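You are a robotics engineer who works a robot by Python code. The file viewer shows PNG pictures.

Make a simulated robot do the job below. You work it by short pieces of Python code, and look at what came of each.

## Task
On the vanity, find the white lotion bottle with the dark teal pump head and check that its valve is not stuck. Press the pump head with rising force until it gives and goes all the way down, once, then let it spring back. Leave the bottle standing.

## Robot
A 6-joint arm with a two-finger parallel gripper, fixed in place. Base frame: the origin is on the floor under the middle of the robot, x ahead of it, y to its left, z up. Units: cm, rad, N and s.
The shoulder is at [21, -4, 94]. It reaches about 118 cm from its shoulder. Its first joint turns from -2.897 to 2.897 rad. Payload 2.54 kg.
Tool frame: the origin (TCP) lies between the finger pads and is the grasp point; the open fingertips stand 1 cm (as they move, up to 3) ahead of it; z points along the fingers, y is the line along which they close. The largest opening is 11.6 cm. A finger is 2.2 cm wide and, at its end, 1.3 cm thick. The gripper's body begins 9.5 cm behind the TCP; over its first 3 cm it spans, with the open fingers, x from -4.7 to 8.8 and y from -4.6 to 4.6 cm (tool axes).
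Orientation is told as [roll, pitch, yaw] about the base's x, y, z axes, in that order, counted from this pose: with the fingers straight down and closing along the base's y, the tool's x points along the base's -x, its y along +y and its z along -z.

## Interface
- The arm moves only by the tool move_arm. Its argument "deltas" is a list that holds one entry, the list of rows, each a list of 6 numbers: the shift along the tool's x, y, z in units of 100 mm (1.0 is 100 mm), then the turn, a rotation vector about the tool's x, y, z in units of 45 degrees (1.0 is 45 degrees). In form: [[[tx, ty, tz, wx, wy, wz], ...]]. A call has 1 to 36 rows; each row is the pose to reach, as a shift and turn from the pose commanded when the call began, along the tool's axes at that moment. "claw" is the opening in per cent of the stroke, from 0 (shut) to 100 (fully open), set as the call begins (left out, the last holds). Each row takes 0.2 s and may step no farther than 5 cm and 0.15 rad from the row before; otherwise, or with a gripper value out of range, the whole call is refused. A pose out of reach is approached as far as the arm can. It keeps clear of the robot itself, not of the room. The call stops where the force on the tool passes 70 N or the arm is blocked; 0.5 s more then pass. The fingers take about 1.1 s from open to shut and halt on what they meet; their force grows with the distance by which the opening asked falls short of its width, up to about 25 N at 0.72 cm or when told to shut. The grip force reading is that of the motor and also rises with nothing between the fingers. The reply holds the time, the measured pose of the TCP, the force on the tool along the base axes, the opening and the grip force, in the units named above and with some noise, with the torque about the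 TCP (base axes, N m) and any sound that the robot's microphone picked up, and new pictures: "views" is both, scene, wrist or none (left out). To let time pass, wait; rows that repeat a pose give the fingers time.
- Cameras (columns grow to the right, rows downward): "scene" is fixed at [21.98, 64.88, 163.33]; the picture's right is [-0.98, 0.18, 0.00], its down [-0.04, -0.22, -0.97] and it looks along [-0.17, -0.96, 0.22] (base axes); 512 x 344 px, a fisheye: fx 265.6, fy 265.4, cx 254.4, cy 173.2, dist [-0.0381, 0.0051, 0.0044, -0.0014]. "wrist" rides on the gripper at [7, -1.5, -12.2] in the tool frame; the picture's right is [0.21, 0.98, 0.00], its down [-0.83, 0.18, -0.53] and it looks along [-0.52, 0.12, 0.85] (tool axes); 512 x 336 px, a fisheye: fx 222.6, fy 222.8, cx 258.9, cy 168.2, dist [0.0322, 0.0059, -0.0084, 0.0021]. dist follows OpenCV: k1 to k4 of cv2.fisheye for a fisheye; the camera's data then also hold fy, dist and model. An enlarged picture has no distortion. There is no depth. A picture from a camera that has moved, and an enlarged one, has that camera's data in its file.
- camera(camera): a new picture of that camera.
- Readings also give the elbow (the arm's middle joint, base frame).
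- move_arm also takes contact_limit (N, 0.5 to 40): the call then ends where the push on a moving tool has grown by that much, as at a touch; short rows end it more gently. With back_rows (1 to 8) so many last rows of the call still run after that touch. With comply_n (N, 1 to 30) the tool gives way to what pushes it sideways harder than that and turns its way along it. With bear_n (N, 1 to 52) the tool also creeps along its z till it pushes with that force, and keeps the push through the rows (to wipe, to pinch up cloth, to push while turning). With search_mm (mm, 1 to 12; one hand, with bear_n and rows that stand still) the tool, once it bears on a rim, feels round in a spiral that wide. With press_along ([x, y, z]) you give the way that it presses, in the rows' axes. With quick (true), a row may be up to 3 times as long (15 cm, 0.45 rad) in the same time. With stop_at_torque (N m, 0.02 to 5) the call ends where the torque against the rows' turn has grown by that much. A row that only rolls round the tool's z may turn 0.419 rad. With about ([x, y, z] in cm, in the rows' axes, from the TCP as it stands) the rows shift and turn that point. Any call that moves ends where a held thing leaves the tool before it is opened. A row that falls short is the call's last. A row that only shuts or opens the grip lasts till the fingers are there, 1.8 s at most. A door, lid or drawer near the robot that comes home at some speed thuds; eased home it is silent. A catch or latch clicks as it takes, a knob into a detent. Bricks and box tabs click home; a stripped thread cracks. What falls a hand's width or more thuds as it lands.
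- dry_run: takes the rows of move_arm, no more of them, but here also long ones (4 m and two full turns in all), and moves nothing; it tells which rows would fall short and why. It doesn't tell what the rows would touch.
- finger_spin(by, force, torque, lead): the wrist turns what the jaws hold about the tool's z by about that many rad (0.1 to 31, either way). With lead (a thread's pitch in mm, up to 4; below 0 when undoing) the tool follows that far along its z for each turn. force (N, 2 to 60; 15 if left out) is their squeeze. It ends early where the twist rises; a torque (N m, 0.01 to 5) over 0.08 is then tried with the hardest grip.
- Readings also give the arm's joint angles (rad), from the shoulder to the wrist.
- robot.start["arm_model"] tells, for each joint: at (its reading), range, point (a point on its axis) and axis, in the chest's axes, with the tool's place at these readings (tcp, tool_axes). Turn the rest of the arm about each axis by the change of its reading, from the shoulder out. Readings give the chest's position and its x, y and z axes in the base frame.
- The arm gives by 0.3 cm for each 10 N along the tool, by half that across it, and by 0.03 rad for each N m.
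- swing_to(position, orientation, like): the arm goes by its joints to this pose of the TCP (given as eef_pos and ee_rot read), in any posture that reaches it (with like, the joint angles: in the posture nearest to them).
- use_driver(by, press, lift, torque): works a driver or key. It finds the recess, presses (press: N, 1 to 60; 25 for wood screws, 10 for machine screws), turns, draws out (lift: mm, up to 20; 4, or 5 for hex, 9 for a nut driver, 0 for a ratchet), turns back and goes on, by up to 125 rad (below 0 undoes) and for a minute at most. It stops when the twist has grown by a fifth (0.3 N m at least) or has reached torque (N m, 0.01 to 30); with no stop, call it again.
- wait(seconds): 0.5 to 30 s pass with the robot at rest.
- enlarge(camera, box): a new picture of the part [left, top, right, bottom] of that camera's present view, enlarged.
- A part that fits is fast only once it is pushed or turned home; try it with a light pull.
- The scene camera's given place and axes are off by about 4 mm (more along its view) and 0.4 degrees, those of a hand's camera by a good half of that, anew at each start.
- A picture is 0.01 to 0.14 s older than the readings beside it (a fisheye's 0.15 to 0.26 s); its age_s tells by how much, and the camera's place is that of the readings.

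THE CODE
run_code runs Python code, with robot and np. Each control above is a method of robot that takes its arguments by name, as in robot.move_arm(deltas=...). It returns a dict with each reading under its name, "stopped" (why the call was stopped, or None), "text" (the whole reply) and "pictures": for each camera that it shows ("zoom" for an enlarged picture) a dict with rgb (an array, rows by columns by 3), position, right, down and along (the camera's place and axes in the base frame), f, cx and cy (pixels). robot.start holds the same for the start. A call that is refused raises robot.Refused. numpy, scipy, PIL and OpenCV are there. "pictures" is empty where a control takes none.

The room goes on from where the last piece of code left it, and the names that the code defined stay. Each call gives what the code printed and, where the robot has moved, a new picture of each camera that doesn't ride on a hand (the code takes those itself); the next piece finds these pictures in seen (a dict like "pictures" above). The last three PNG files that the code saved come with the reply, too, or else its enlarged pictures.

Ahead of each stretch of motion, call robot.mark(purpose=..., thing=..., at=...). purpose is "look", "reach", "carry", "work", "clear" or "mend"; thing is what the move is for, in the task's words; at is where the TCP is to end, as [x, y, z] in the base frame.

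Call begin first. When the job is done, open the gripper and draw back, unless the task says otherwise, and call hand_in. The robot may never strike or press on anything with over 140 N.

Request:
begin()

```text
The code runs in /workdir/runs/start0.
time: 0.0
eef_pos: [44.6, 11.57, 135.73]
ee_rot: [-0.001, -0.001, 0.0]
contact_force: [-0.4, 0.4, -0.2]
torque: [0.01, -0.01, 0.0]
grip_width: 11.6
gripper_force: 0.1
joint angles: [-0.585, -0.307, 0.0, 0.929, 0.0, 1.569, 0.585]
elbow: [9.7, -11.14, 136.57]
chest position: [21.15, 0.03, 94.01]
chest axes: [[1.0, 0.0, -0.0002], [0.0, 1.0, 0.0], [0.0002, 0.0, 1.0]]
at 0 s; pictures: scene
```

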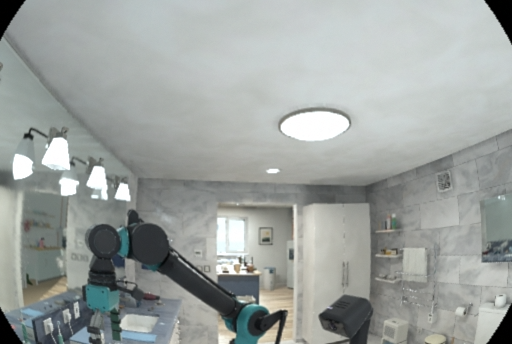

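```python
from PIL import Image
import cv2
print(robot.start.keys())
print(robot.start['arm_model'])
w=robot.camera(camera='wrist')
p=w['pictures']['wrist']
print({k:v for k,v in p.items() if k!='rgb'})
Image.fromarray(p['rgb']).resize((1024,672),Image.LANCZOS).save('w0.png')
z=robot.enlarge(camera='scene',box=[0,230,200,344])
Image.fromarray(z['pictures']['zoom']['rgb']).save('s0.png')
print({k:v for k,v in z['pictures']['zoom'].items() if k!='rgb'})
```

```text
dict_keys(['stopped', 'text', 'time', 'eef_pos', 'ee_rot', 'contact_force', 'torque', 'grip_width', 'gripper_force', 'joint angles', 'elbow', 'chest position', 'chest axes', 'pictures', 'arm_model'])
{'at': [-0.58469, -0.30805, 0.0, 0.92782, -0.00035, 1.5694, 0.58469], 'range': [[-2.86234, 2.86234], [-0.90757, 1.46608], [0.0, 0.0], [0.48869, 2.9147], [-2.86234, 2.86234], [-2.00713, 2.00713], [-3.00197, 3.00197]], 'point': [[-0.02, -4.0, -16.07], [-0.02, -4.0, -0.07], [-3.4, -6.23, 12.66], [-11.29, -11.44, 42.35], [15.05, 6.0, 66.03], [23.39, 11.52, 66.03], [23.4, 11.52, 59.53]], 'axis': [[0.0002, 0.0, -1.0], [0.0, 0.0, 0.0], [0.0, 0.0, 0.0], [0.0, 0.0, 0.0], [0.8339, 0.5519, 0.0002], [-0.5519, 0.8339, -0.0005], [0.0016, 0.0005, -1.0]], 'slides': [False, False, False, False, False, False, False], 'tcp': [23.43, 11.53, 41.53], 'tool_axes': [[-1.0, 0.0001, -0.0016], [0.0001, 1.0, 0.0005], [0.0016, 0.0005, -1.0]]}
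{'position': array([ 37.59,   9.91, 147.75]), 'right': array([-2.134e-01,  9.769e-01, -7.000e-04]), 'down': array([0.8246, 0.1806, 0.5362]), 'along': array([ 0.5239,  0.1139, -0.8441]), 'f': 222.6, 'cx': 258.9, 'cy': 168.2, 'fy': 222.8, 'dist': array([ 0.0322,  0.0059, -0.0084,  0.0021]), 'model': 'fisheye', 'age_s': 0.247}
{'position': array([ 21.98,  64.88, 163.33]), 'right': array([-0.9838,  0.1792,  0.    ]), 'down': array([-0.0399, -0.2188, -0.9749]), 'along': array([-0.1747, -0.9592,  0.2224]), 'f': 264.9, 'cx': 568.0, 'cy': -56.3, 'age_s': 0.215}
at 0 s; pictures: w0.png, s0.png
```

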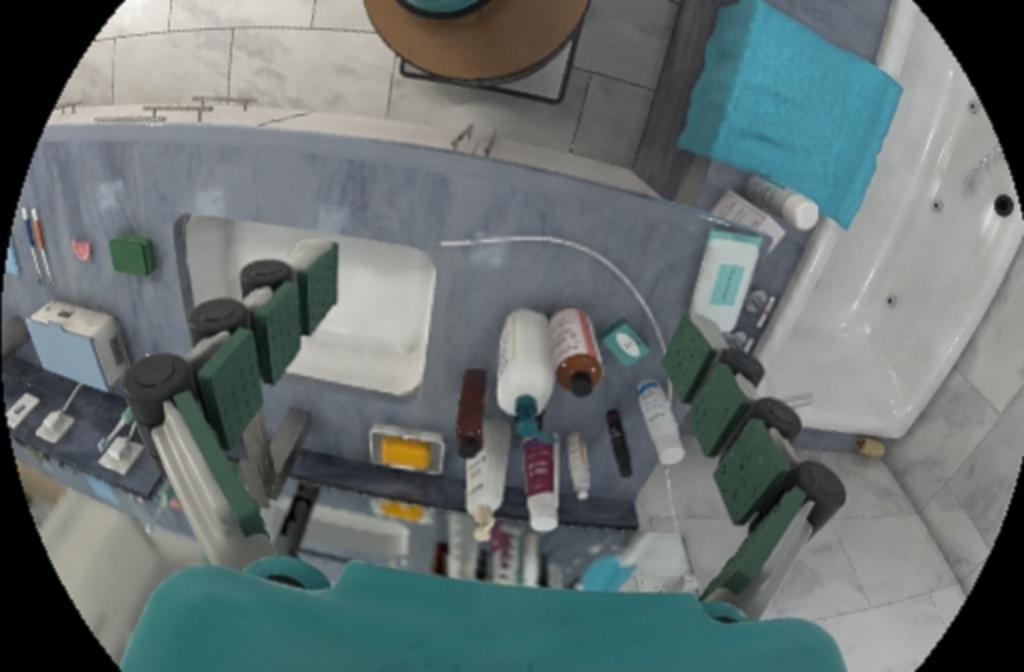

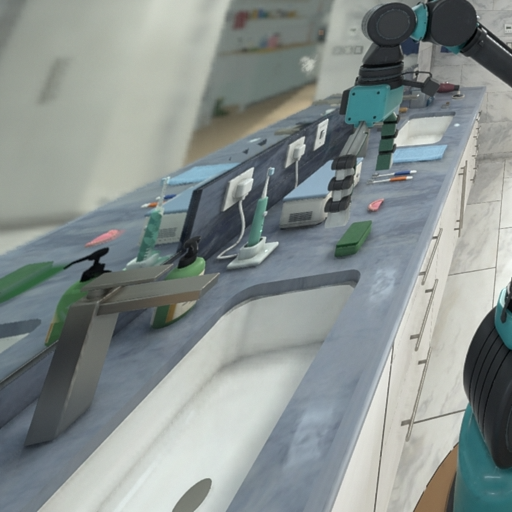

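```python
def info(p): return {k:v for k,v in p.items() if k!='rgb'}
W0=p
z=robot.enlarge(camera='wrist',box=[215,145,315,245]); Z0=z['pictures']['zoom']
Image.fromarray(Z0['rgb']).resize((1024,1024),Image.LANCZOS).save('w0z.png'); print(info(Z0),Z0['rgb'].shape)
for i,b in enumerate([[0,300,200,344],[0,340,300,344]]):
  try:
    z=robot.enlarge(camera='scene',box=b)
    Image.fromarray(z['pictures']['zoom']['rgb']).save(f's{i}.png');print(info(z['pictures']['zoom']))
  except Exception as e: print(e)
```

```text
{'position': array([ 37.59,   9.91, 147.75]), 'right': array([-2.134e-01,  9.769e-01, -7.000e-04]), 'down': array([0.8246, 0.1806, 0.5362]), 'along': array([ 0.5239,  0.1139, -0.8441]), 'f': 1080.1, 'cx': 223.5, 'cy': 116.2, 'age_s': 0.247} (512, 512, 3)
{'position': array([ 21.98,  64.88, 163.33]), 'right': array([-0.9838,  0.1792,  0.    ]), 'down': array([-0.0399, -0.2188, -0.9749]), 'along': array([-0.1747, -0.9592,  0.2224]), 'f': 267.2, 'cx': 572.7, 'cy': -61.1, 'age_s': 0.215}
{'position': array([ 21.98,  64.88, 163.33]), 'right': array([-0.9838,  0.1792,  0.    ]), 'down': array([-0.0399, -0.2188, -0.9749]), 'along': array([-0.1747, -0.9592,  0.2224]), 'f': 217.7, 'cx': 466.8, 'cy': 44.8, 'age_s': 0.215}
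at 0 s; pictures: w0z.png, s0.png, s1.png
```

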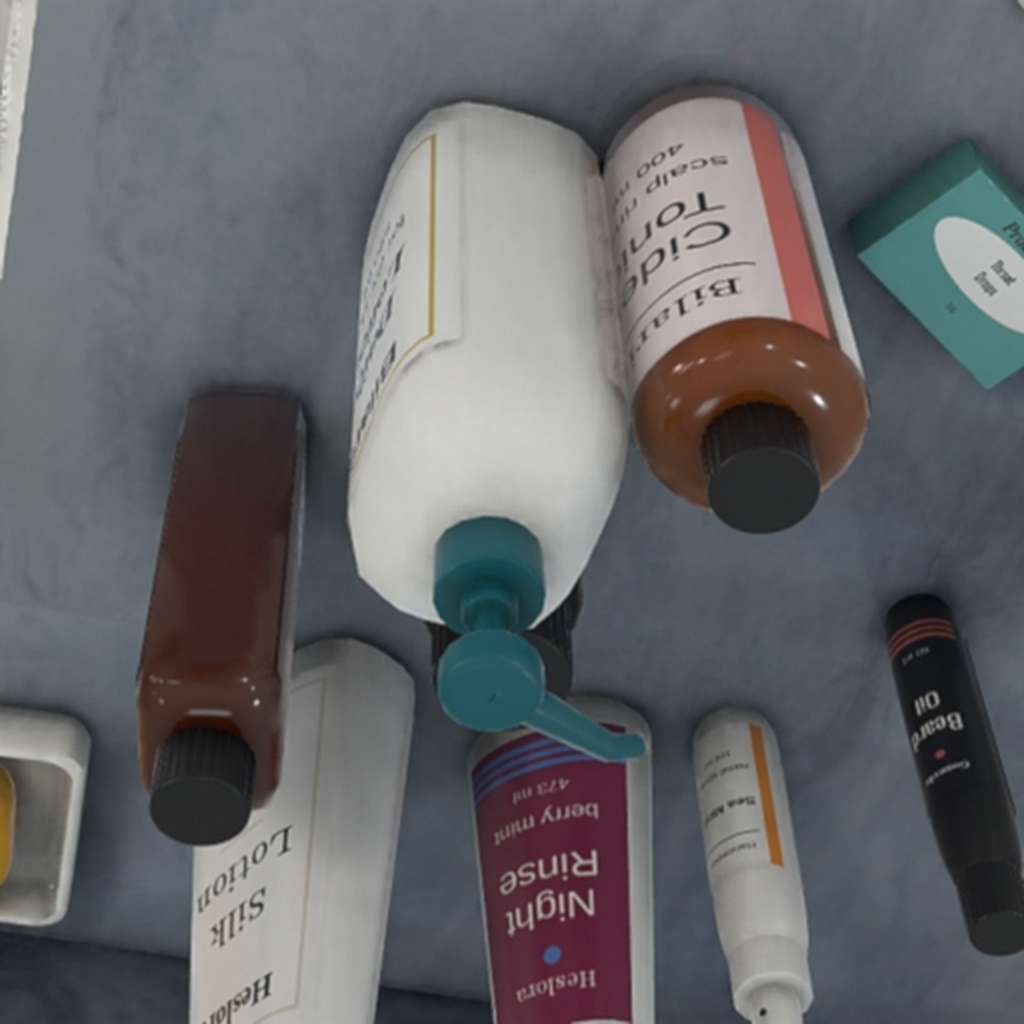

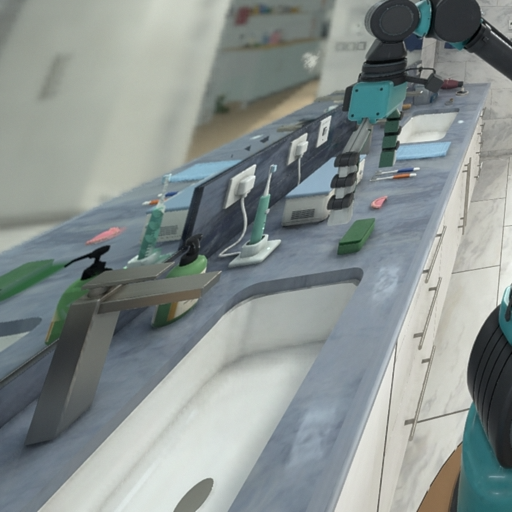

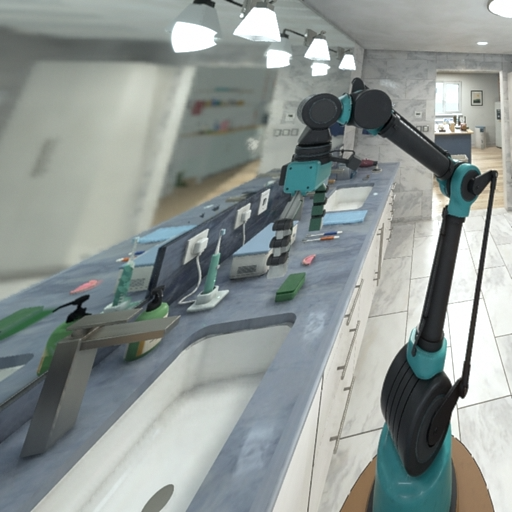

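```python
def ray(p,u,v):
    if p.get('model')=='fisheye':
        K=np.array([[p['f'],0,p['cx']],[0,p['fy'],p['cy']],[0,0,1.]])
        x,y=cv2.fisheye.undistortPoints(np.array([[[u,v]]],float),K,np.array(p['dist'],float))[0,0]
    else:
        x=(u-p['cx'])/p['f'];y=(v-p['cy'])/p['f']
    d=p['right']*x+p['down']*y+p['along']
    return np.array(p['position'],float),d/np.linalg.norm(d)
def tri(rs):
    A=np.zeros((3,3));b=np.zeros(3)
    for o,d in rs:
        M=np.eye(3)-np.outer(d,d);A+=M;b+=M@o
    X=np.linalg.solve(A,b)
    return X,[float(np.linalg.norm(np.cross(X-o,d))) for o,d in rs]
def onz(r,z):
    o,d=r;return o+d*(z-o[2])/d[2]
S=dict(robot.start['pictures']['scene']);S={k:S[k] for k in ['position','right','down','along']};S.update(f=267.2,cx=572.7,cy=-61.1)
print(tri([ray(W0,40.5,125),ray(S,379,202)]))
print(tri([ray(W0,65,128),ray(S,356,232)]))
print(tri([ray(W0,89,108),ray(S,361,270)]))
for zz in [100,105,110,115]: print(onz(ray(Z0,245,342),zz))
for zz in [80,85,90]: print(onz(ray(Z0,250,55),zz))
z=robot.enlarge(camera='wrist',box=[130,100,370,300]);Image.fromarray(z['pictures']['zoom']['rgb']).resize((1024,1024),Image.LANCZOS).save('a.png')
```

```text
(array([ 76.2797404 , -76.96675584,  83.14037306]), [0.021348999372478906, 0.02134899937248801])
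(array([ 74.07797114, -56.83726439,  86.56747298]), [0.3551202836451011, 0.3551202836451158])
(array([ 65.5399064 , -44.03297663,  85.0742621 ]), [0.4930215220681679, 0.49302152206815153])
[ 82.73207402  21.07101681 100.        ]
[ 78.00515527  19.90232395 105.        ]
[ 73.27823653  18.73363109 110.        ]
[ 68.55131778  17.56493823 115.        ]
[74.15267222 19.79825401 80.        ]
[71.45432002 19.06849357 85.        ]
[68.75596783 18.33873313 90.        ]
at 0 s; pictures: a.png
```

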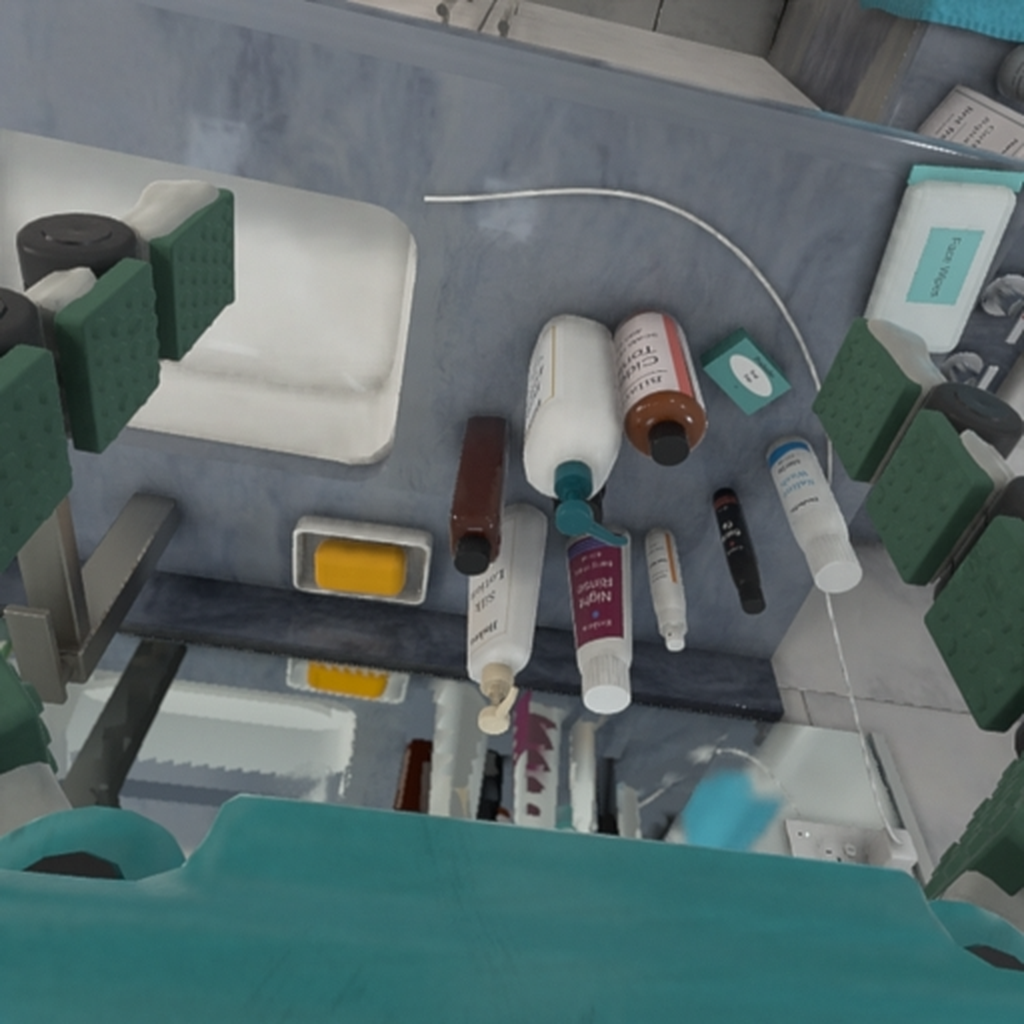

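```python
cmd=np.array([44.6,11.57,135.73])
def rows_to(d,n,ease=True):
    out=[]
    for i in range(1,n+1):
        s=i/n
        if ease: s=s*s*(3-2*s)
        q=np.array(d)*s/10
        out.append([float(-q[0]),float(q[1]),float(-q[2]),0,0,0])
    return out
tgt=np.array([73.5,19.0,121.0])
rows=rows_to(tgt-cmd,14)
dr=robot.dry_run(deltas=[rows+[rows_to(np.array([76,19.5,105])-cmd,1)[0]]]);print(dr['text'])
```

```text
every row is in reach
at 0 s; pictures: scene
```

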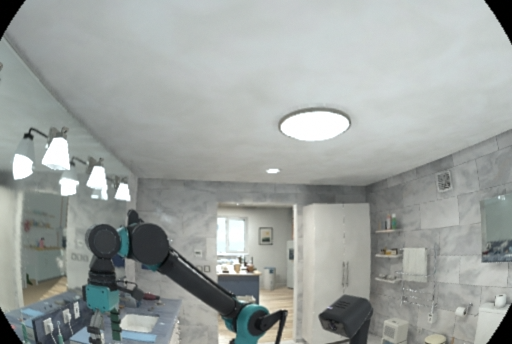

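```python
robot.mark(purpose='reach',thing='dark teal pump head of the white lotion bottle',at=tgt.tolist())
r=robot.move_arm(deltas=[rows],claw=0);cmd=tgt.copy();print(r['text'])
import time;time.sleep(0.5)
w=robot.camera(camera='wrist');W1=w['pictures']['wrist'];print(info(W1))
Image.fromarray(W1['rgb']).resize((1024,672),Image.LANCZOS).save('w1.png')
```

```text
time: 3.4
eef_pos: [73.57, 18.81, 120.92]
ee_rot: [-0.001, 0.001, 0.0]
contact_force: [0.3, -0.1, 0.5]
torque: [0.02, -0.01, 0.03]
grip_width: 0.0
gripper_force: 19.0
joint angles: [-0.412, 0.194, 0.0, 1.374, 0.0, 1.571, 0.41]
elbow: [28.85, -0.53, 137.81]
joints allow a turn about the tool's z of: [2.443, -3.316]
chest position: [21.1, 0.04, 94.01]
chest axes: [[1.0, 0.0, -0.0004], [0.0, 1.0, -0.0002], [0.0004, 0.0002, 1.0]]
{'position': array([ 66.62,  17.35, 133.08]), 'right': array([-2.149e-01,  9.766e-01,  2.000e-04]), 'down': array([0.825 , 0.1815, 0.5351]), 'along': array([ 0.5226,  0.1152, -0.8447]), 'f': 222.6, 'cx': 258.9, 'cy': 168.2, 'fy': 222.8, 'dist': array([ 0.0322,  0.0059, -0.0084,  0.0021]), 'model': 'fisheye', 'age_s': 0.224}
at 3 s; pictures: scene, w1.png
```

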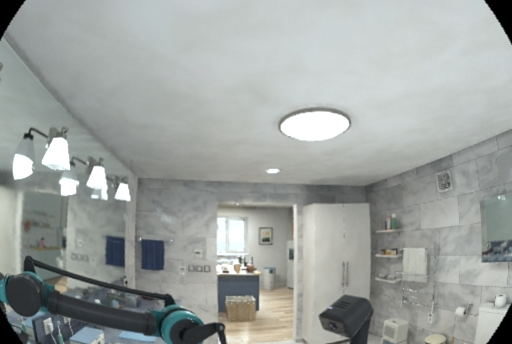

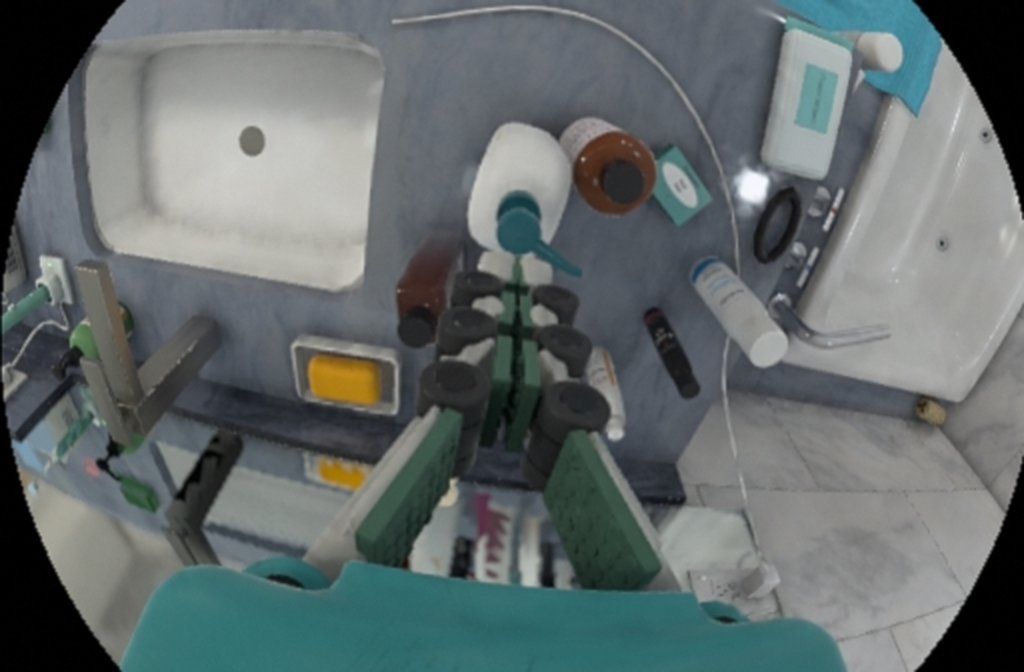

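```python
z=robot.enlarge(camera='wrist',box=[218,75,304,161]); Z1=z['pictures']['zoom']
Image.fromarray(Z1['rgb']).resize((1024,1024),Image.LANCZOS).save('w1z.png'); print(info(Z1))
Image.fromarray(Z0['rgb'][250:400,195:345]).resize((900,900),Image.LANCZOS).save('w0c.png')
```

```text
{'position': array([ 66.62,  17.35, 133.08]), 'right': array([-2.149e-01,  9.766e-01,  2.000e-04]), 'down': array([0.825 , 0.1815, 0.5351]), 'along': array([ 0.5226,  0.1152, -0.8447]), 'f': 1232.7, 'cx': 243.3, 'cy': 551.5, 'age_s': 0.224}
at 3 s; pictures: w1z.png, w0c.png
```

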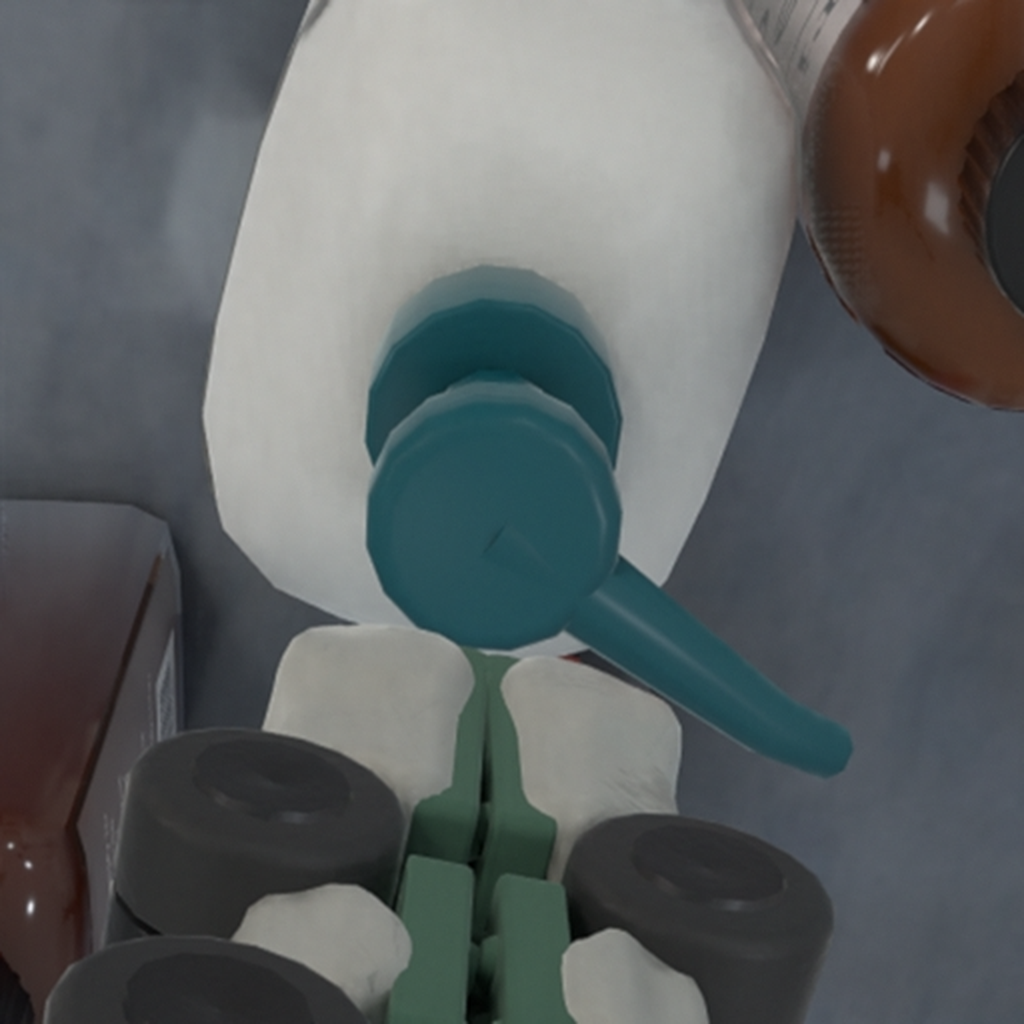

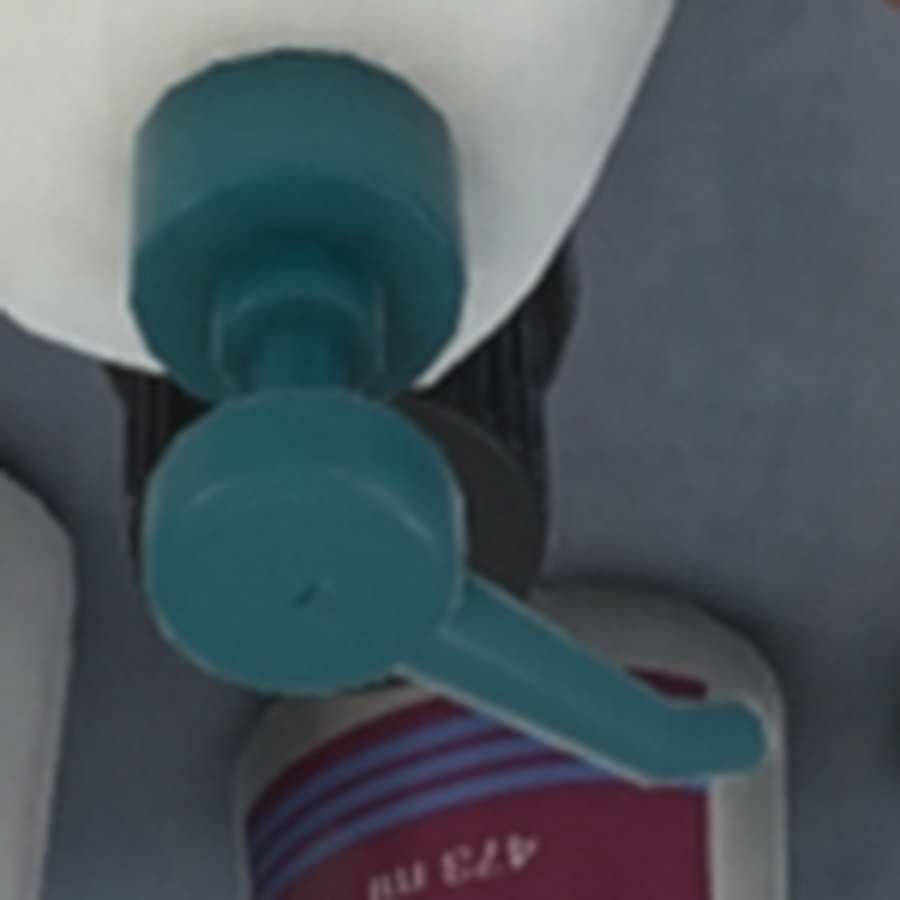

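```python
r0=ray(Z0,195+307/6-.5,250+594/6-.5); r1=ray(Z1,494/2-.5,538/2-.5)
P,e=tri([r0,r1]);print(P,e)
print('diam',253/2/1232.7*np.dot(P-Z1['position'],Z1['along']), 318/6/1080.1*np.dot(P-Z0['position'],Z0['along']))
print('collar top',tri([ray(Z0,195+298/6-.5,250+295/6-.5),ray(Z1,494/2-.5,425/2-.5)]))
print('neck top',tri([ray(Z0,195+300/6-.5,250+352/6-.5),(np.array([P[0],P[1],0]),np.array([0,0,1.]))]))
print('head bottom edge',tri([ray(Z0,195+303/6-.5,250+388/6-.5),(np.array([P[0]-1.3,P[1]-.3,0]),np.array([0,0,1.]))]))
o,d=ray(Z1,490/2,652/2)
for zz in [120,119,118.5,118]: print('tip edge',onz((o,d),zz)-np.array(w['eef_pos'] if 'eef_pos' in w else r['eef_pos']))
```

```text
[ 75.06328457  19.24128666 108.54961889] [0.03851169969636458, 0.038511699696365136]
diam 2.601541683053009 2.639161965386224
collar top (array([ 74.98219593,  19.217299  , 104.98646163]), [0.05287811700619403, 0.052878117006183153])
neck top (array([ 75.06936466,  19.21673264, 105.62283335]), [0.025295604020760885, 0.025295604020758734])
head bottom edge (array([ 73.76975769,  18.91519971, 107.51530979]), [0.026878070852847546, 0.026878070852843387])
tip edge [-1.79639908 -0.30344977 -0.92      ]
tip edge [-1.40239289 -0.21502849 -1.92      ]
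tip edge [-1.2053898  -0.17081786 -2.42      ]
tip edge [-1.00838671 -0.12660722 -2.92      ]
at 3 s; pictures: none, as the robot has not moved
```

```python
tgt=np.array([75.05,19.4,112.4])
robot.mark(purpose='reach',thing='dark teal pump head of the white lotion bottle',at=tgt.tolist())
r=robot.move_arm(deltas=[rows_to(tgt-cmd,7)]);cmd=tgt.copy();print(r['text'])
time.sleep(0.3)
w=robot.camera(camera='wrist');W2=w['pictures']['wrist'];print(w['text'])
Image.fromarray(W2['rgb']).resize((1024,672),Image.LANCZOS).save('w2.png')
z=robot.enlarge(camera='wrist',box=[218,85,304,171]); Z2=z['pictures']['zoom']
Image.fromarray(Z2['rgb']).resize((1024,1024),Image.LANCZOS).save('w2z.png'); print(info(Z2))
def proj(p,X):
    d=np.array(X)-p['position'];return np.array([p['cx']+p['f']*d@p['right']/(d@p['along']),p['cy']+p['f']*d@p['down']/(d@p['along'])])
print(proj(Z2,P)*2,proj(Z2,P+[-1.28,-.28,-0.1])*2)
```

```text
time: 5.0
eef_pos: [75.21, 19.35, 112.3]
ee_rot: [-0.001, 0.001, 0.0]
contact_force: [-0.1, -0.3, -0.2]
torque: [0.03, 0.02, -0.01]
grip_width: 0.0
gripper_force: 19.1
joint angles: [-0.407, 0.213, 0.0, 1.592, 0.0, 1.571, 0.407]
elbow: [29.55, -0.17, 137.71]
joints allow a turn about the tool's z of: [2.443, -3.316]
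chest position: [21.1, 0.05, 94.01]
chest axes: [[1.0, 0.0, -0.0004], [0.0, 1.0, -0.0002], [0.0004, 0.0002, 1.0]]
taken
{'position': array([ 68.24,  17.71, 124.24]), 'right': array([-0.2142,  0.9768,  0.0013]), 'down': array([0.8257, 0.1804, 0.5345]), 'along': array([ 0.5219,  0.1155, -0.8451]), 'f': 1253.1, 'cx': 243.1, 'cy': 495.2, 'age_s': 0.248}
[488.23702297 625.29268334] [488.39652016 433.97323575]
at 5 s; pictures: scene, w2.png, w2z.png
```

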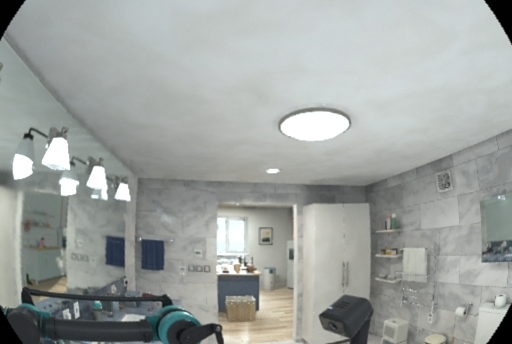

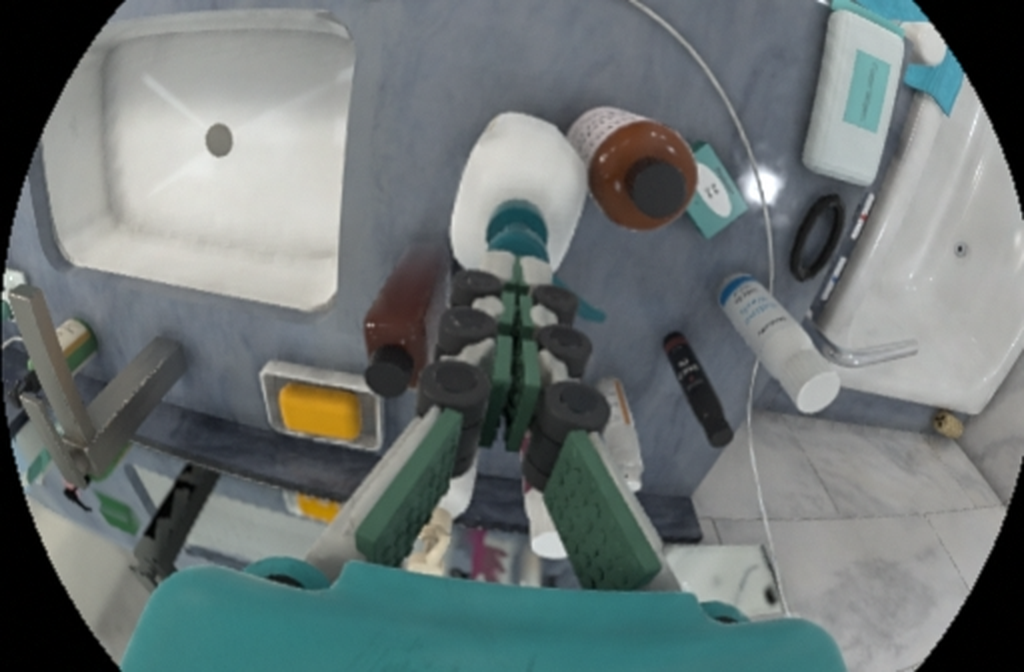

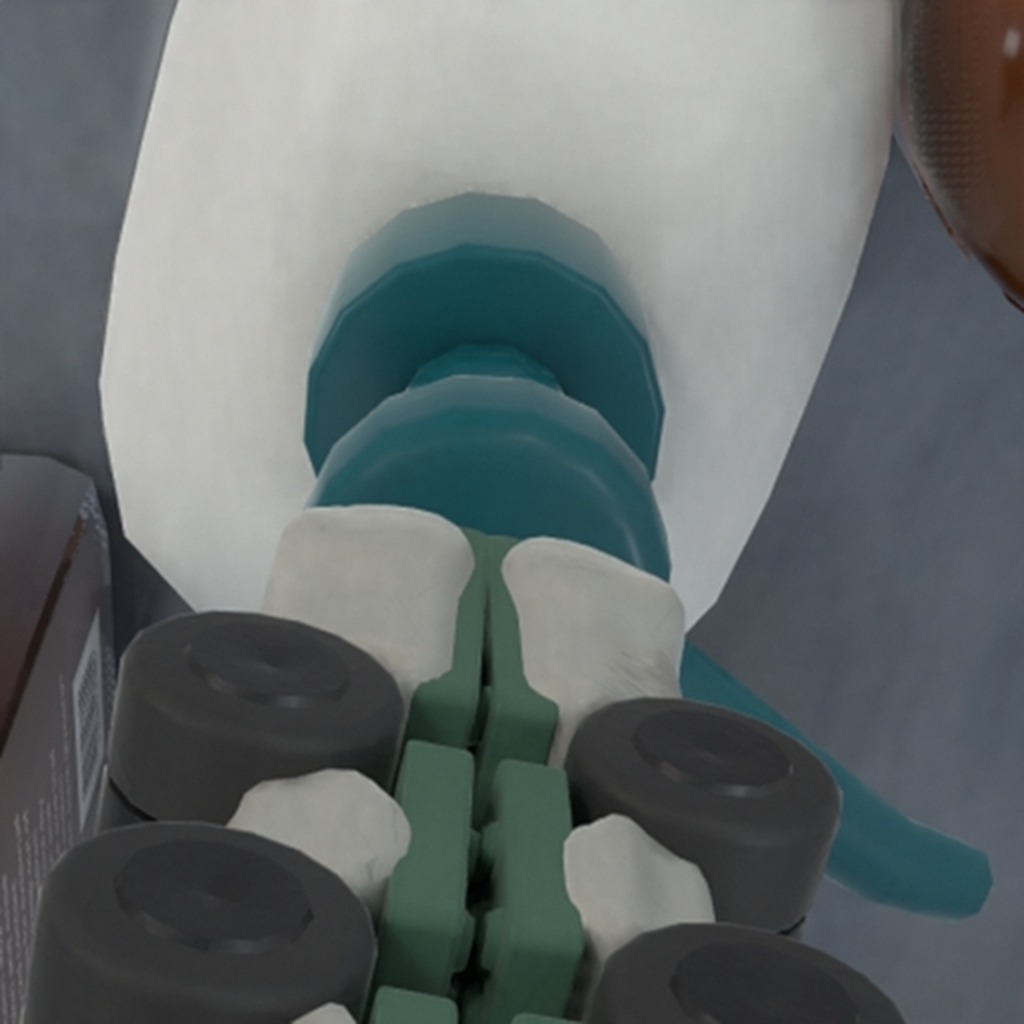

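```python
robot.mark(purpose='reach',thing='dark teal pump head of the white lotion bottle',at=[75.05,19.4,111.0])
r=robot.move_arm(deltas=[rows_to([-0.08,0,-2.2],11,False)],contact_limit=2.5);print(r['text'])
def zoom(name):
    z=robot.enlarge(camera='wrist',box=[218,85,304,171])['pictures']['zoom']
    Image.fromarray(z['rgb']).resize((1024,1024),Image.LANCZOS).save(name);return z
Z3=zoom('w3z.png')
```

```text
time: 7.3
eef_pos: [75.05, 19.4, 111.11]
ee_rot: [-0.001, 0.001, 0.0]
contact_force: [0.4, -0.2, 0.4]
torque: [-0.06, -0.02, -0.03]
grip_width: 0.0
gripper_force: 18.8
joint angles: [-0.408, 0.213, 0.0, 1.621, 0.0, 1.571, 0.408]
elbow: [29.55, -0.17, 137.71]
joints allow a turn about the tool's z of: [2.443, -3.316]
chest position: [21.1, 0.05, 94.01]
chest axes: [[1.0, 0.0, -0.0004], [0.0, 1.0, -0.0002], [0.0004, 0.0002, 1.0]]
stopped in row 9: the force on the tool changed by as much as was asked; the commanded pose now lies on the row's line, as far along as the tool got
at 7 s; pictures: scene, w3z.png
```

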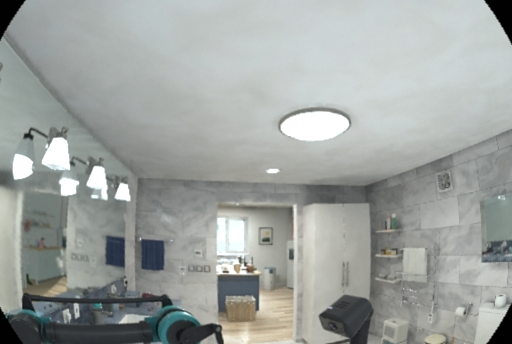

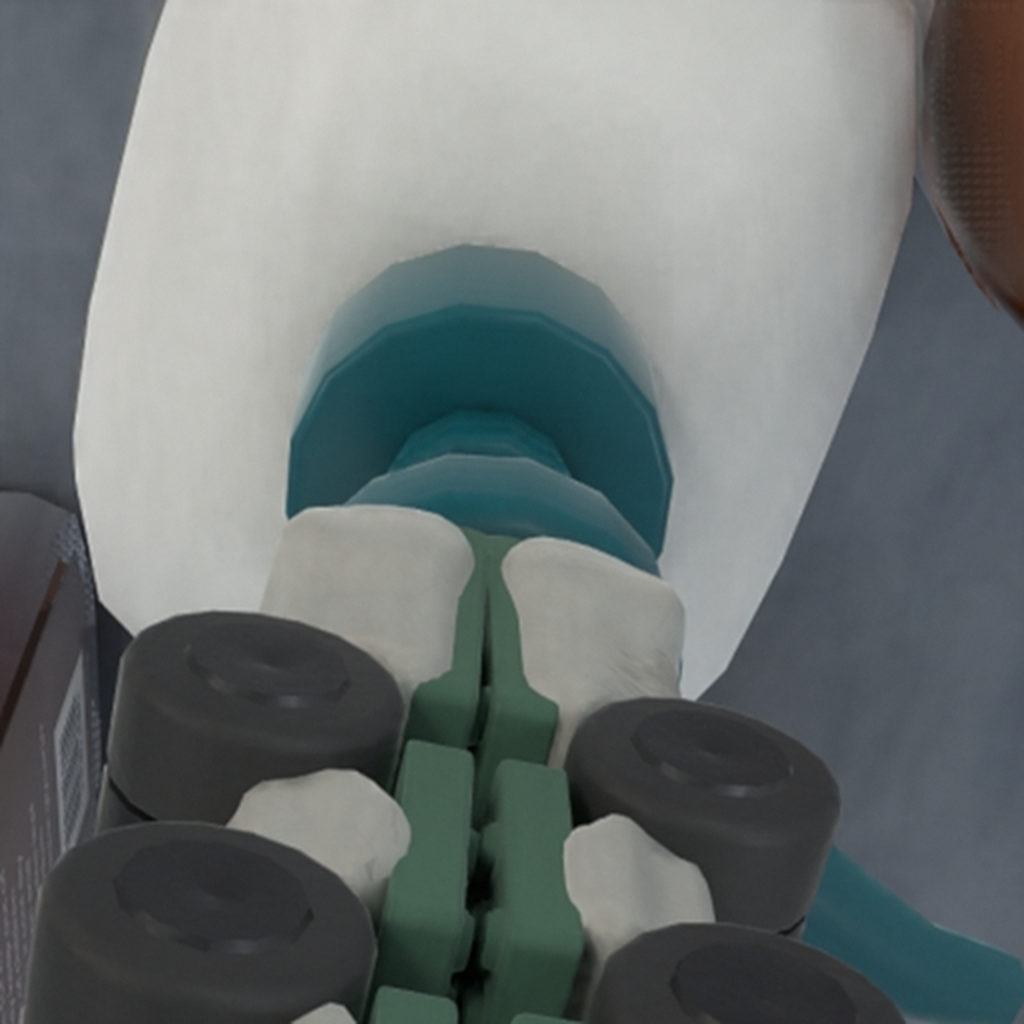

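```python
robot.mark(purpose='work',thing='press the dark teal pump head all the way down',at=[75.05,19.4,109.3])
log=[];dep=0
def step(d):
    global dep,r
    r=robot.move_arm(deltas=[rows_to([0,0,-d],2,False)]);dep+=d
    log.append((dep,r['eef_pos'][2],r['contact_force'][2]))
    print(round(dep,2),r['time'],r['eef_pos'],r['contact_force'],r['torque'],r['ee_rot'],r['grip_width'],r['stopped'],[l for l in r['text'].split('\n') if 'sound' in l or 'hear' in l])
for i in range(5):
    step(0.35)
    if r['stopped'] or r['contact_force'][2]>35 or np.hypot(*r['contact_force'][:2])>5: break
Z4=zoom('w4z.png')
```

```text
0.35 8.0 [74.98, 19.46, 110.78] [0.9, 0.0, 5.1] [0.03, 0.01, 0.02] [-0.001, -0.001, 0.0] 0.0 None []
0.7 8.7 [75.1, 19.33, 110.69] [1.3, 0.6, 7.8] [0.02, -0.02, -0.02] [-0.001, -0.001, 0.0] 0.0 None []
1.05 9.5 [75.16, 19.41, 110.29] [0.4, 0.5, 10.4] [-0.03, 0.03, 0.01] [-0.001, 0.001, 0.0] 0.0 None []
1.4 10.0 [74.89, 19.34, 110.12] [2.8, 1.1, 11.9] [0.06, -0.09, -0.01] [0.0, -0.003, 0.0] 0.0 None []
1.75 10.7 [75.07, 19.3, 109.57] [3.6, -0.1, 13.4] [0.0, -0.09, 0.0] [-0.001, -0.006, 0.0] 0.0 None []
at 11 s; pictures: scene, w4z.png
```

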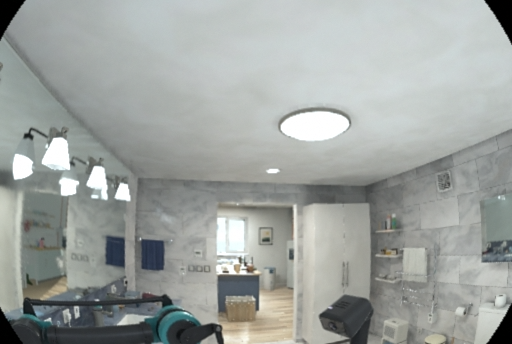

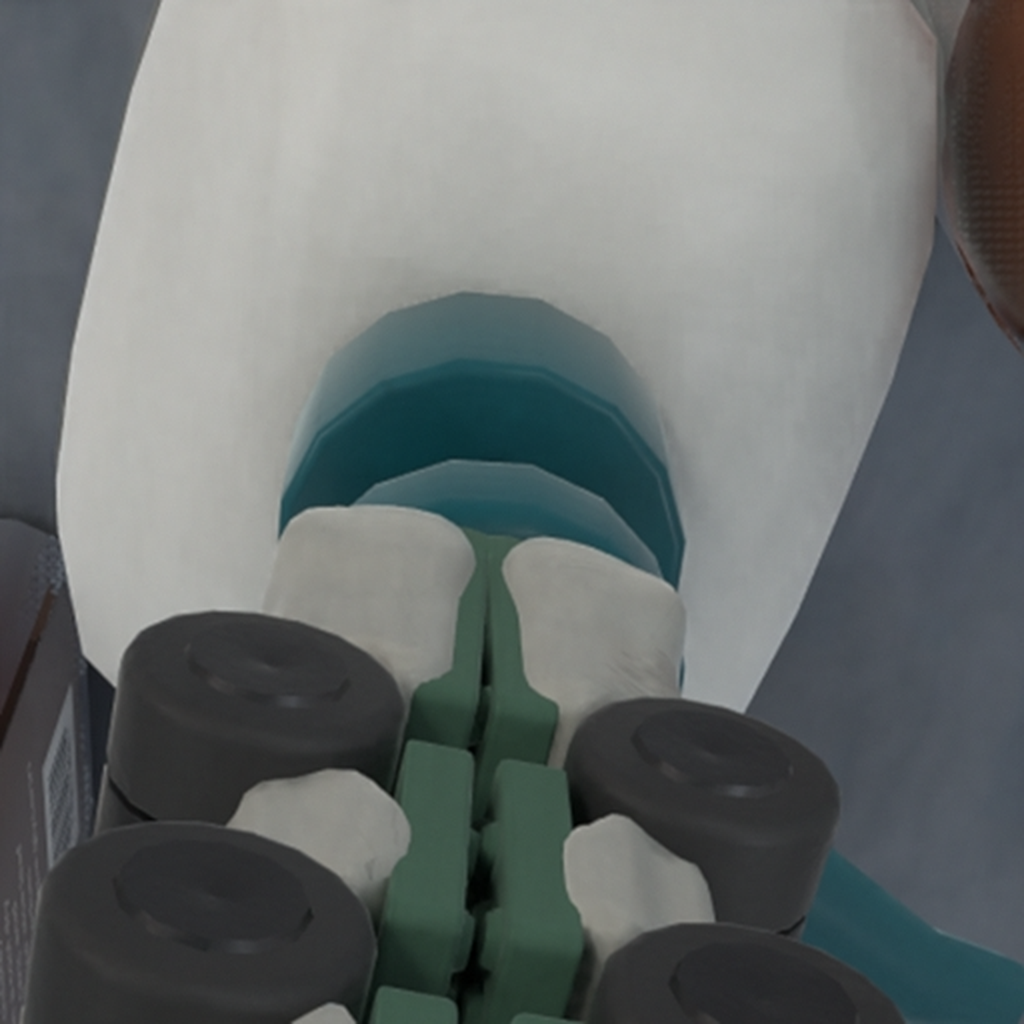

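```python
def step(d,dx=0):
    global dep,r
    r=robot.move_arm(deltas=[rows_to([dx,0,-d],2,False)]);dep+=d
    log.append((dep,r['eef_pos'][2],r['contact_force'][2]))
    print(round(dep,2),r['time'],r['eef_pos'],r['contact_force'],r['torque'],r['ee_rot'],r['grip_width'],r['stopped'],[l for l in r['text'].split('\n') if 'sound' in l or 'hear' in l])
for i in range(5):
    step(0.3,float(np.clip(r['contact_force'][0]*0.01,-.05,.05)))
    if r['stopped'] or r['contact_force'][2]>28 or np.hypot(*r['contact_force'][:2])>7: break
Z5=zoom('w5z.png')
```

```text
2.05 11.2 [75.09, 19.33, 109.64] [3.5, -0.5, 19.1] [-0.02, -0.13, 0.03] [-0.001, -0.004, 0.0] 0.0 None []
2.35 11.8 [75.09, 19.33, 109.62] [1.6, 0.1, 27.9] [-0.04, -0.06, -0.04] [-0.001, -0.004, 0.0] 0.0 None []
2.65 12.3 [75.09, 19.32, 109.62] [0.9, 0.9, 33.2] [0.03, -0.04, -0.01] [-0.001, -0.004, 0.0] 0.0 None []
at 12 s; pictures: scene, w5z.png
```

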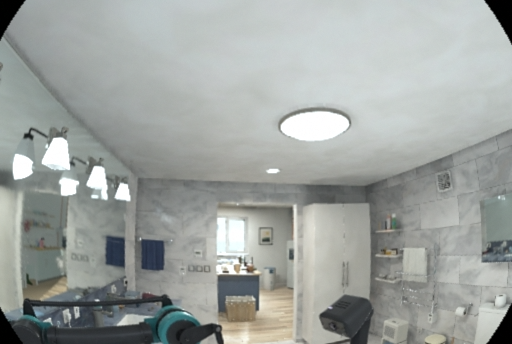

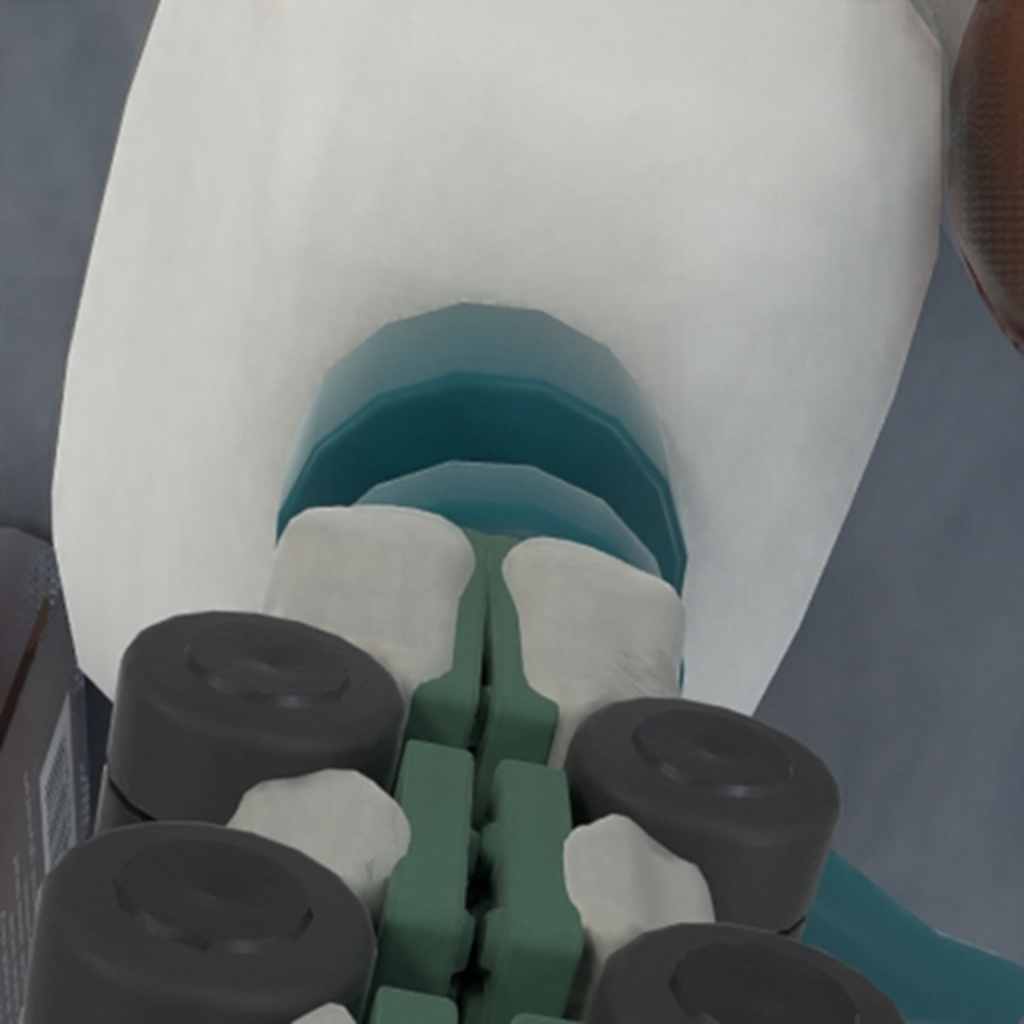

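```python
def R(Z,u,v): return ray(Z,u/2-.5,v/2-.5)
def R0(u,v): return ray(Z0,195+u/6-.5,250+v/6-.5)
print('head lower edge',tri([R0(303,388),R(Z1,494,381),R(Z2,486,376),R(Z3,478,455)]))
print('neck top edge',tri([R0(300,295),R(Z2,486,362),R(Z3,480,432)]))
print('neck bottom edge',tri([R0(300,238),R(Z2,486,344),R(Z3,480,410)]))
print('collar top edge',tri([R0(300,176),R(Z1,492,299),R(Z2,486,245),R(Z3,480,305)]))
H=tri([R0(303,388),R(Z1,494,381),R(Z2,486,376),R(Z3,478,455)])[0]
print('head lower edge now',tri([R(Z5,484,461),(np.array([H[0],H[1],0]),np.array([0,0,1.]))]))
print(Z3['position'],Z4['position'],Z5['position'])
z=robot.enlarge(camera='wrist',box=[200,230,320,300])['pictures']['zoom'];Image.fromarray(z['rgb']).save('m.png')
w=robot.camera(camera='wrist');Image.fromarray(w['pictures']['wrist']['rgb']).resize((1024,672),Image.LANCZOS).save('w5.png')
```

```text
head lower edge (array([ 73.7988575 ,  18.92788324, 107.49311442]), [0.033128660908361224, 0.07382750403979714, 0.07882260900287427, 0.10661105187415525])
neck top edge (array([ 74.23240476,  19.00249785, 105.86115413]), [0.009182029822830801, 0.08536003366586842, 0.08730055706185341])
neck bottom edge (array([ 74.37985707,  19.03940927, 104.96147239]), [0.006735326095005836, 0.08377670966367358, 0.08998931563789922])
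collar top edge (array([ 73.57702807,  18.8798498 , 105.08634168]), [0.02261422829673242, 0.05583794502862337, 0.068882468127401, 0.08704277022880082])
head lower edge now (array([ 73.78010859,  19.0138828 , 106.12617517]), [0.08801957123144853, 0.08801957123145271])
[ 68.26  17.73 123.14] [ 67.98  17.71 121.73] [ 68.12  17.87 121.6 ]
at 12 s; pictures: m.png, w5.png
```

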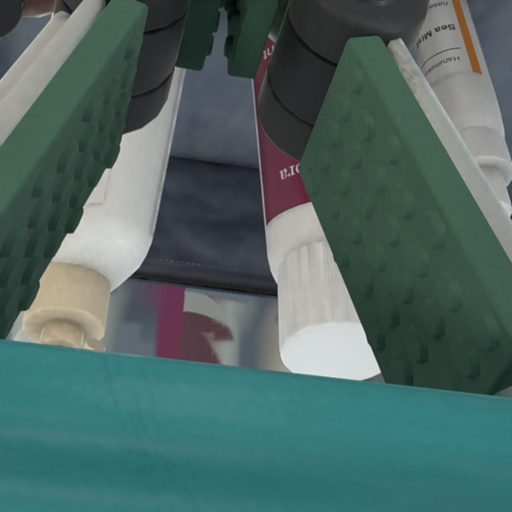

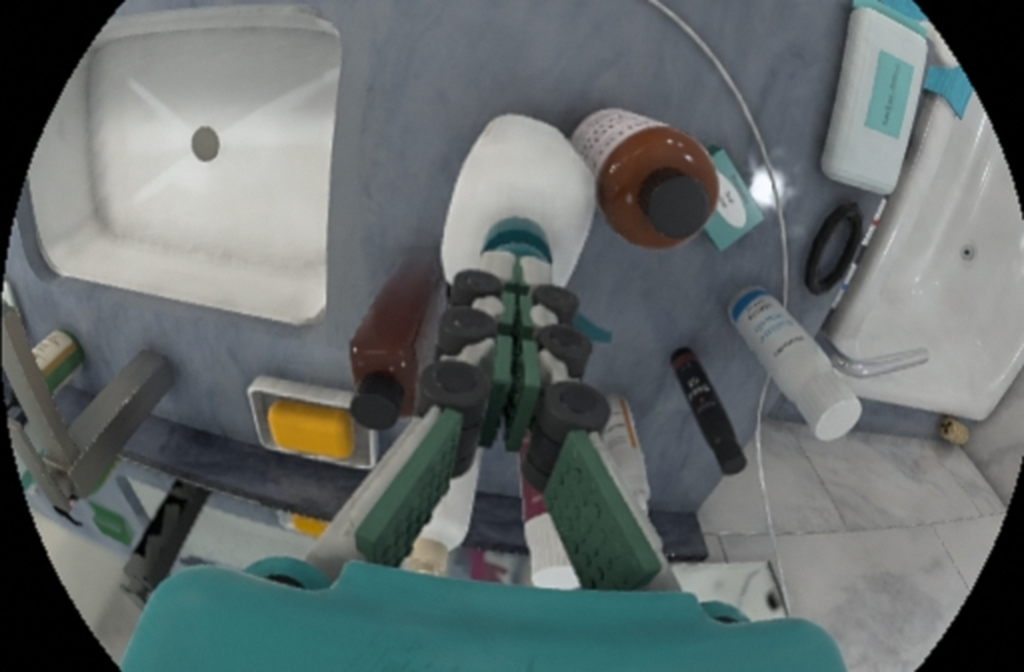

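```python
robot.mark(purpose='clear',thing='let the pump head spring back',at=[75.1,19.4,113.5])
r=robot.move_arm(deltas=[rows_to([0,0,5.0],9)]);print(r['text'])
if not r['stopped']:
    robot.mark(purpose='clear',thing='white lotion bottle',at=[62.1,16.4,124.5])
    rows=[]
    for i in range(1,10):
        s=i/9;s=s*s*(3-2*s)
        q=np.array([-13*s**1.4,-3*s**1.4,11*s])/10
        rows.append([float(-q[0]),float(q[1]),float(-q[2]),0,0,0])
    r=robot.move_arm(deltas=[rows],claw=100);print(r['text'])
time.sleep(0.3)
w=robot.camera(camera='wrist');Image.fromarray(w['pictures']['wrist']['rgb']).resize((1024,672),Image.LANCZOS).save('w6.png')
Z6=robot.enlarge(camera='wrist',box=[195,95,325,225])['pictures']['zoom'];Image.fromarray(Z6['rgb']).resize((1024,1024),Image.LANCZOS).save('w6z.png')
print(proj(Z6,P)*2+1)
```

```text
time: 14.6
eef_pos: [75.15, 19.14, 113.33]
ee_rot: [0.001, 0.001, 0.0]
contact_force: [0.4, -0.8, -0.4]
torque: [0.01, -0.01, -0.01]
grip_width: 0.0
gripper_force: 19.4
joint angles: [-0.407, 0.211, 0.0, 1.566, 0.0, 1.571, 0.407]
elbow: [29.56, -0.47, 137.59]
joints allow a turn about the tool's z of: [2.443, -3.316]
chest position: [21.05, -0.07, 94.01]
chest axes: [[1.0, 0.0, -0.0004], [0.0, 1.0, -0.0002], [0.0004, 0.0002, 1.0]]
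time: 16.7
eef_pos: [62.03, 16.47, 124.24]
ee_rot: [0.001, -0.004, 0.001]
contact_force: [0.3, 0.5, -0.4]
torque: [-0.01, -0.02, -0.03]
grip_width: 11.59
gripper_force: 0.1
joint angles: [-0.463, -0.054, 0.0, 1.309, -0.002, 1.567, 0.463]
elbow: [19.1, -4.97, 138.5]
joints allow a turn about the tool's z of: [2.443, -3.316]
chest position: [21.04, -0.07, 94.01]
chest axes: [[1.0, 0.0, -0.0003], [0.0, 1.0, -0.0001], [0.0003, 0.0001, 1.0]]
[498.03952051 694.70933543]
at 17 s; pictures: scene, w6.png, w6z.png
```

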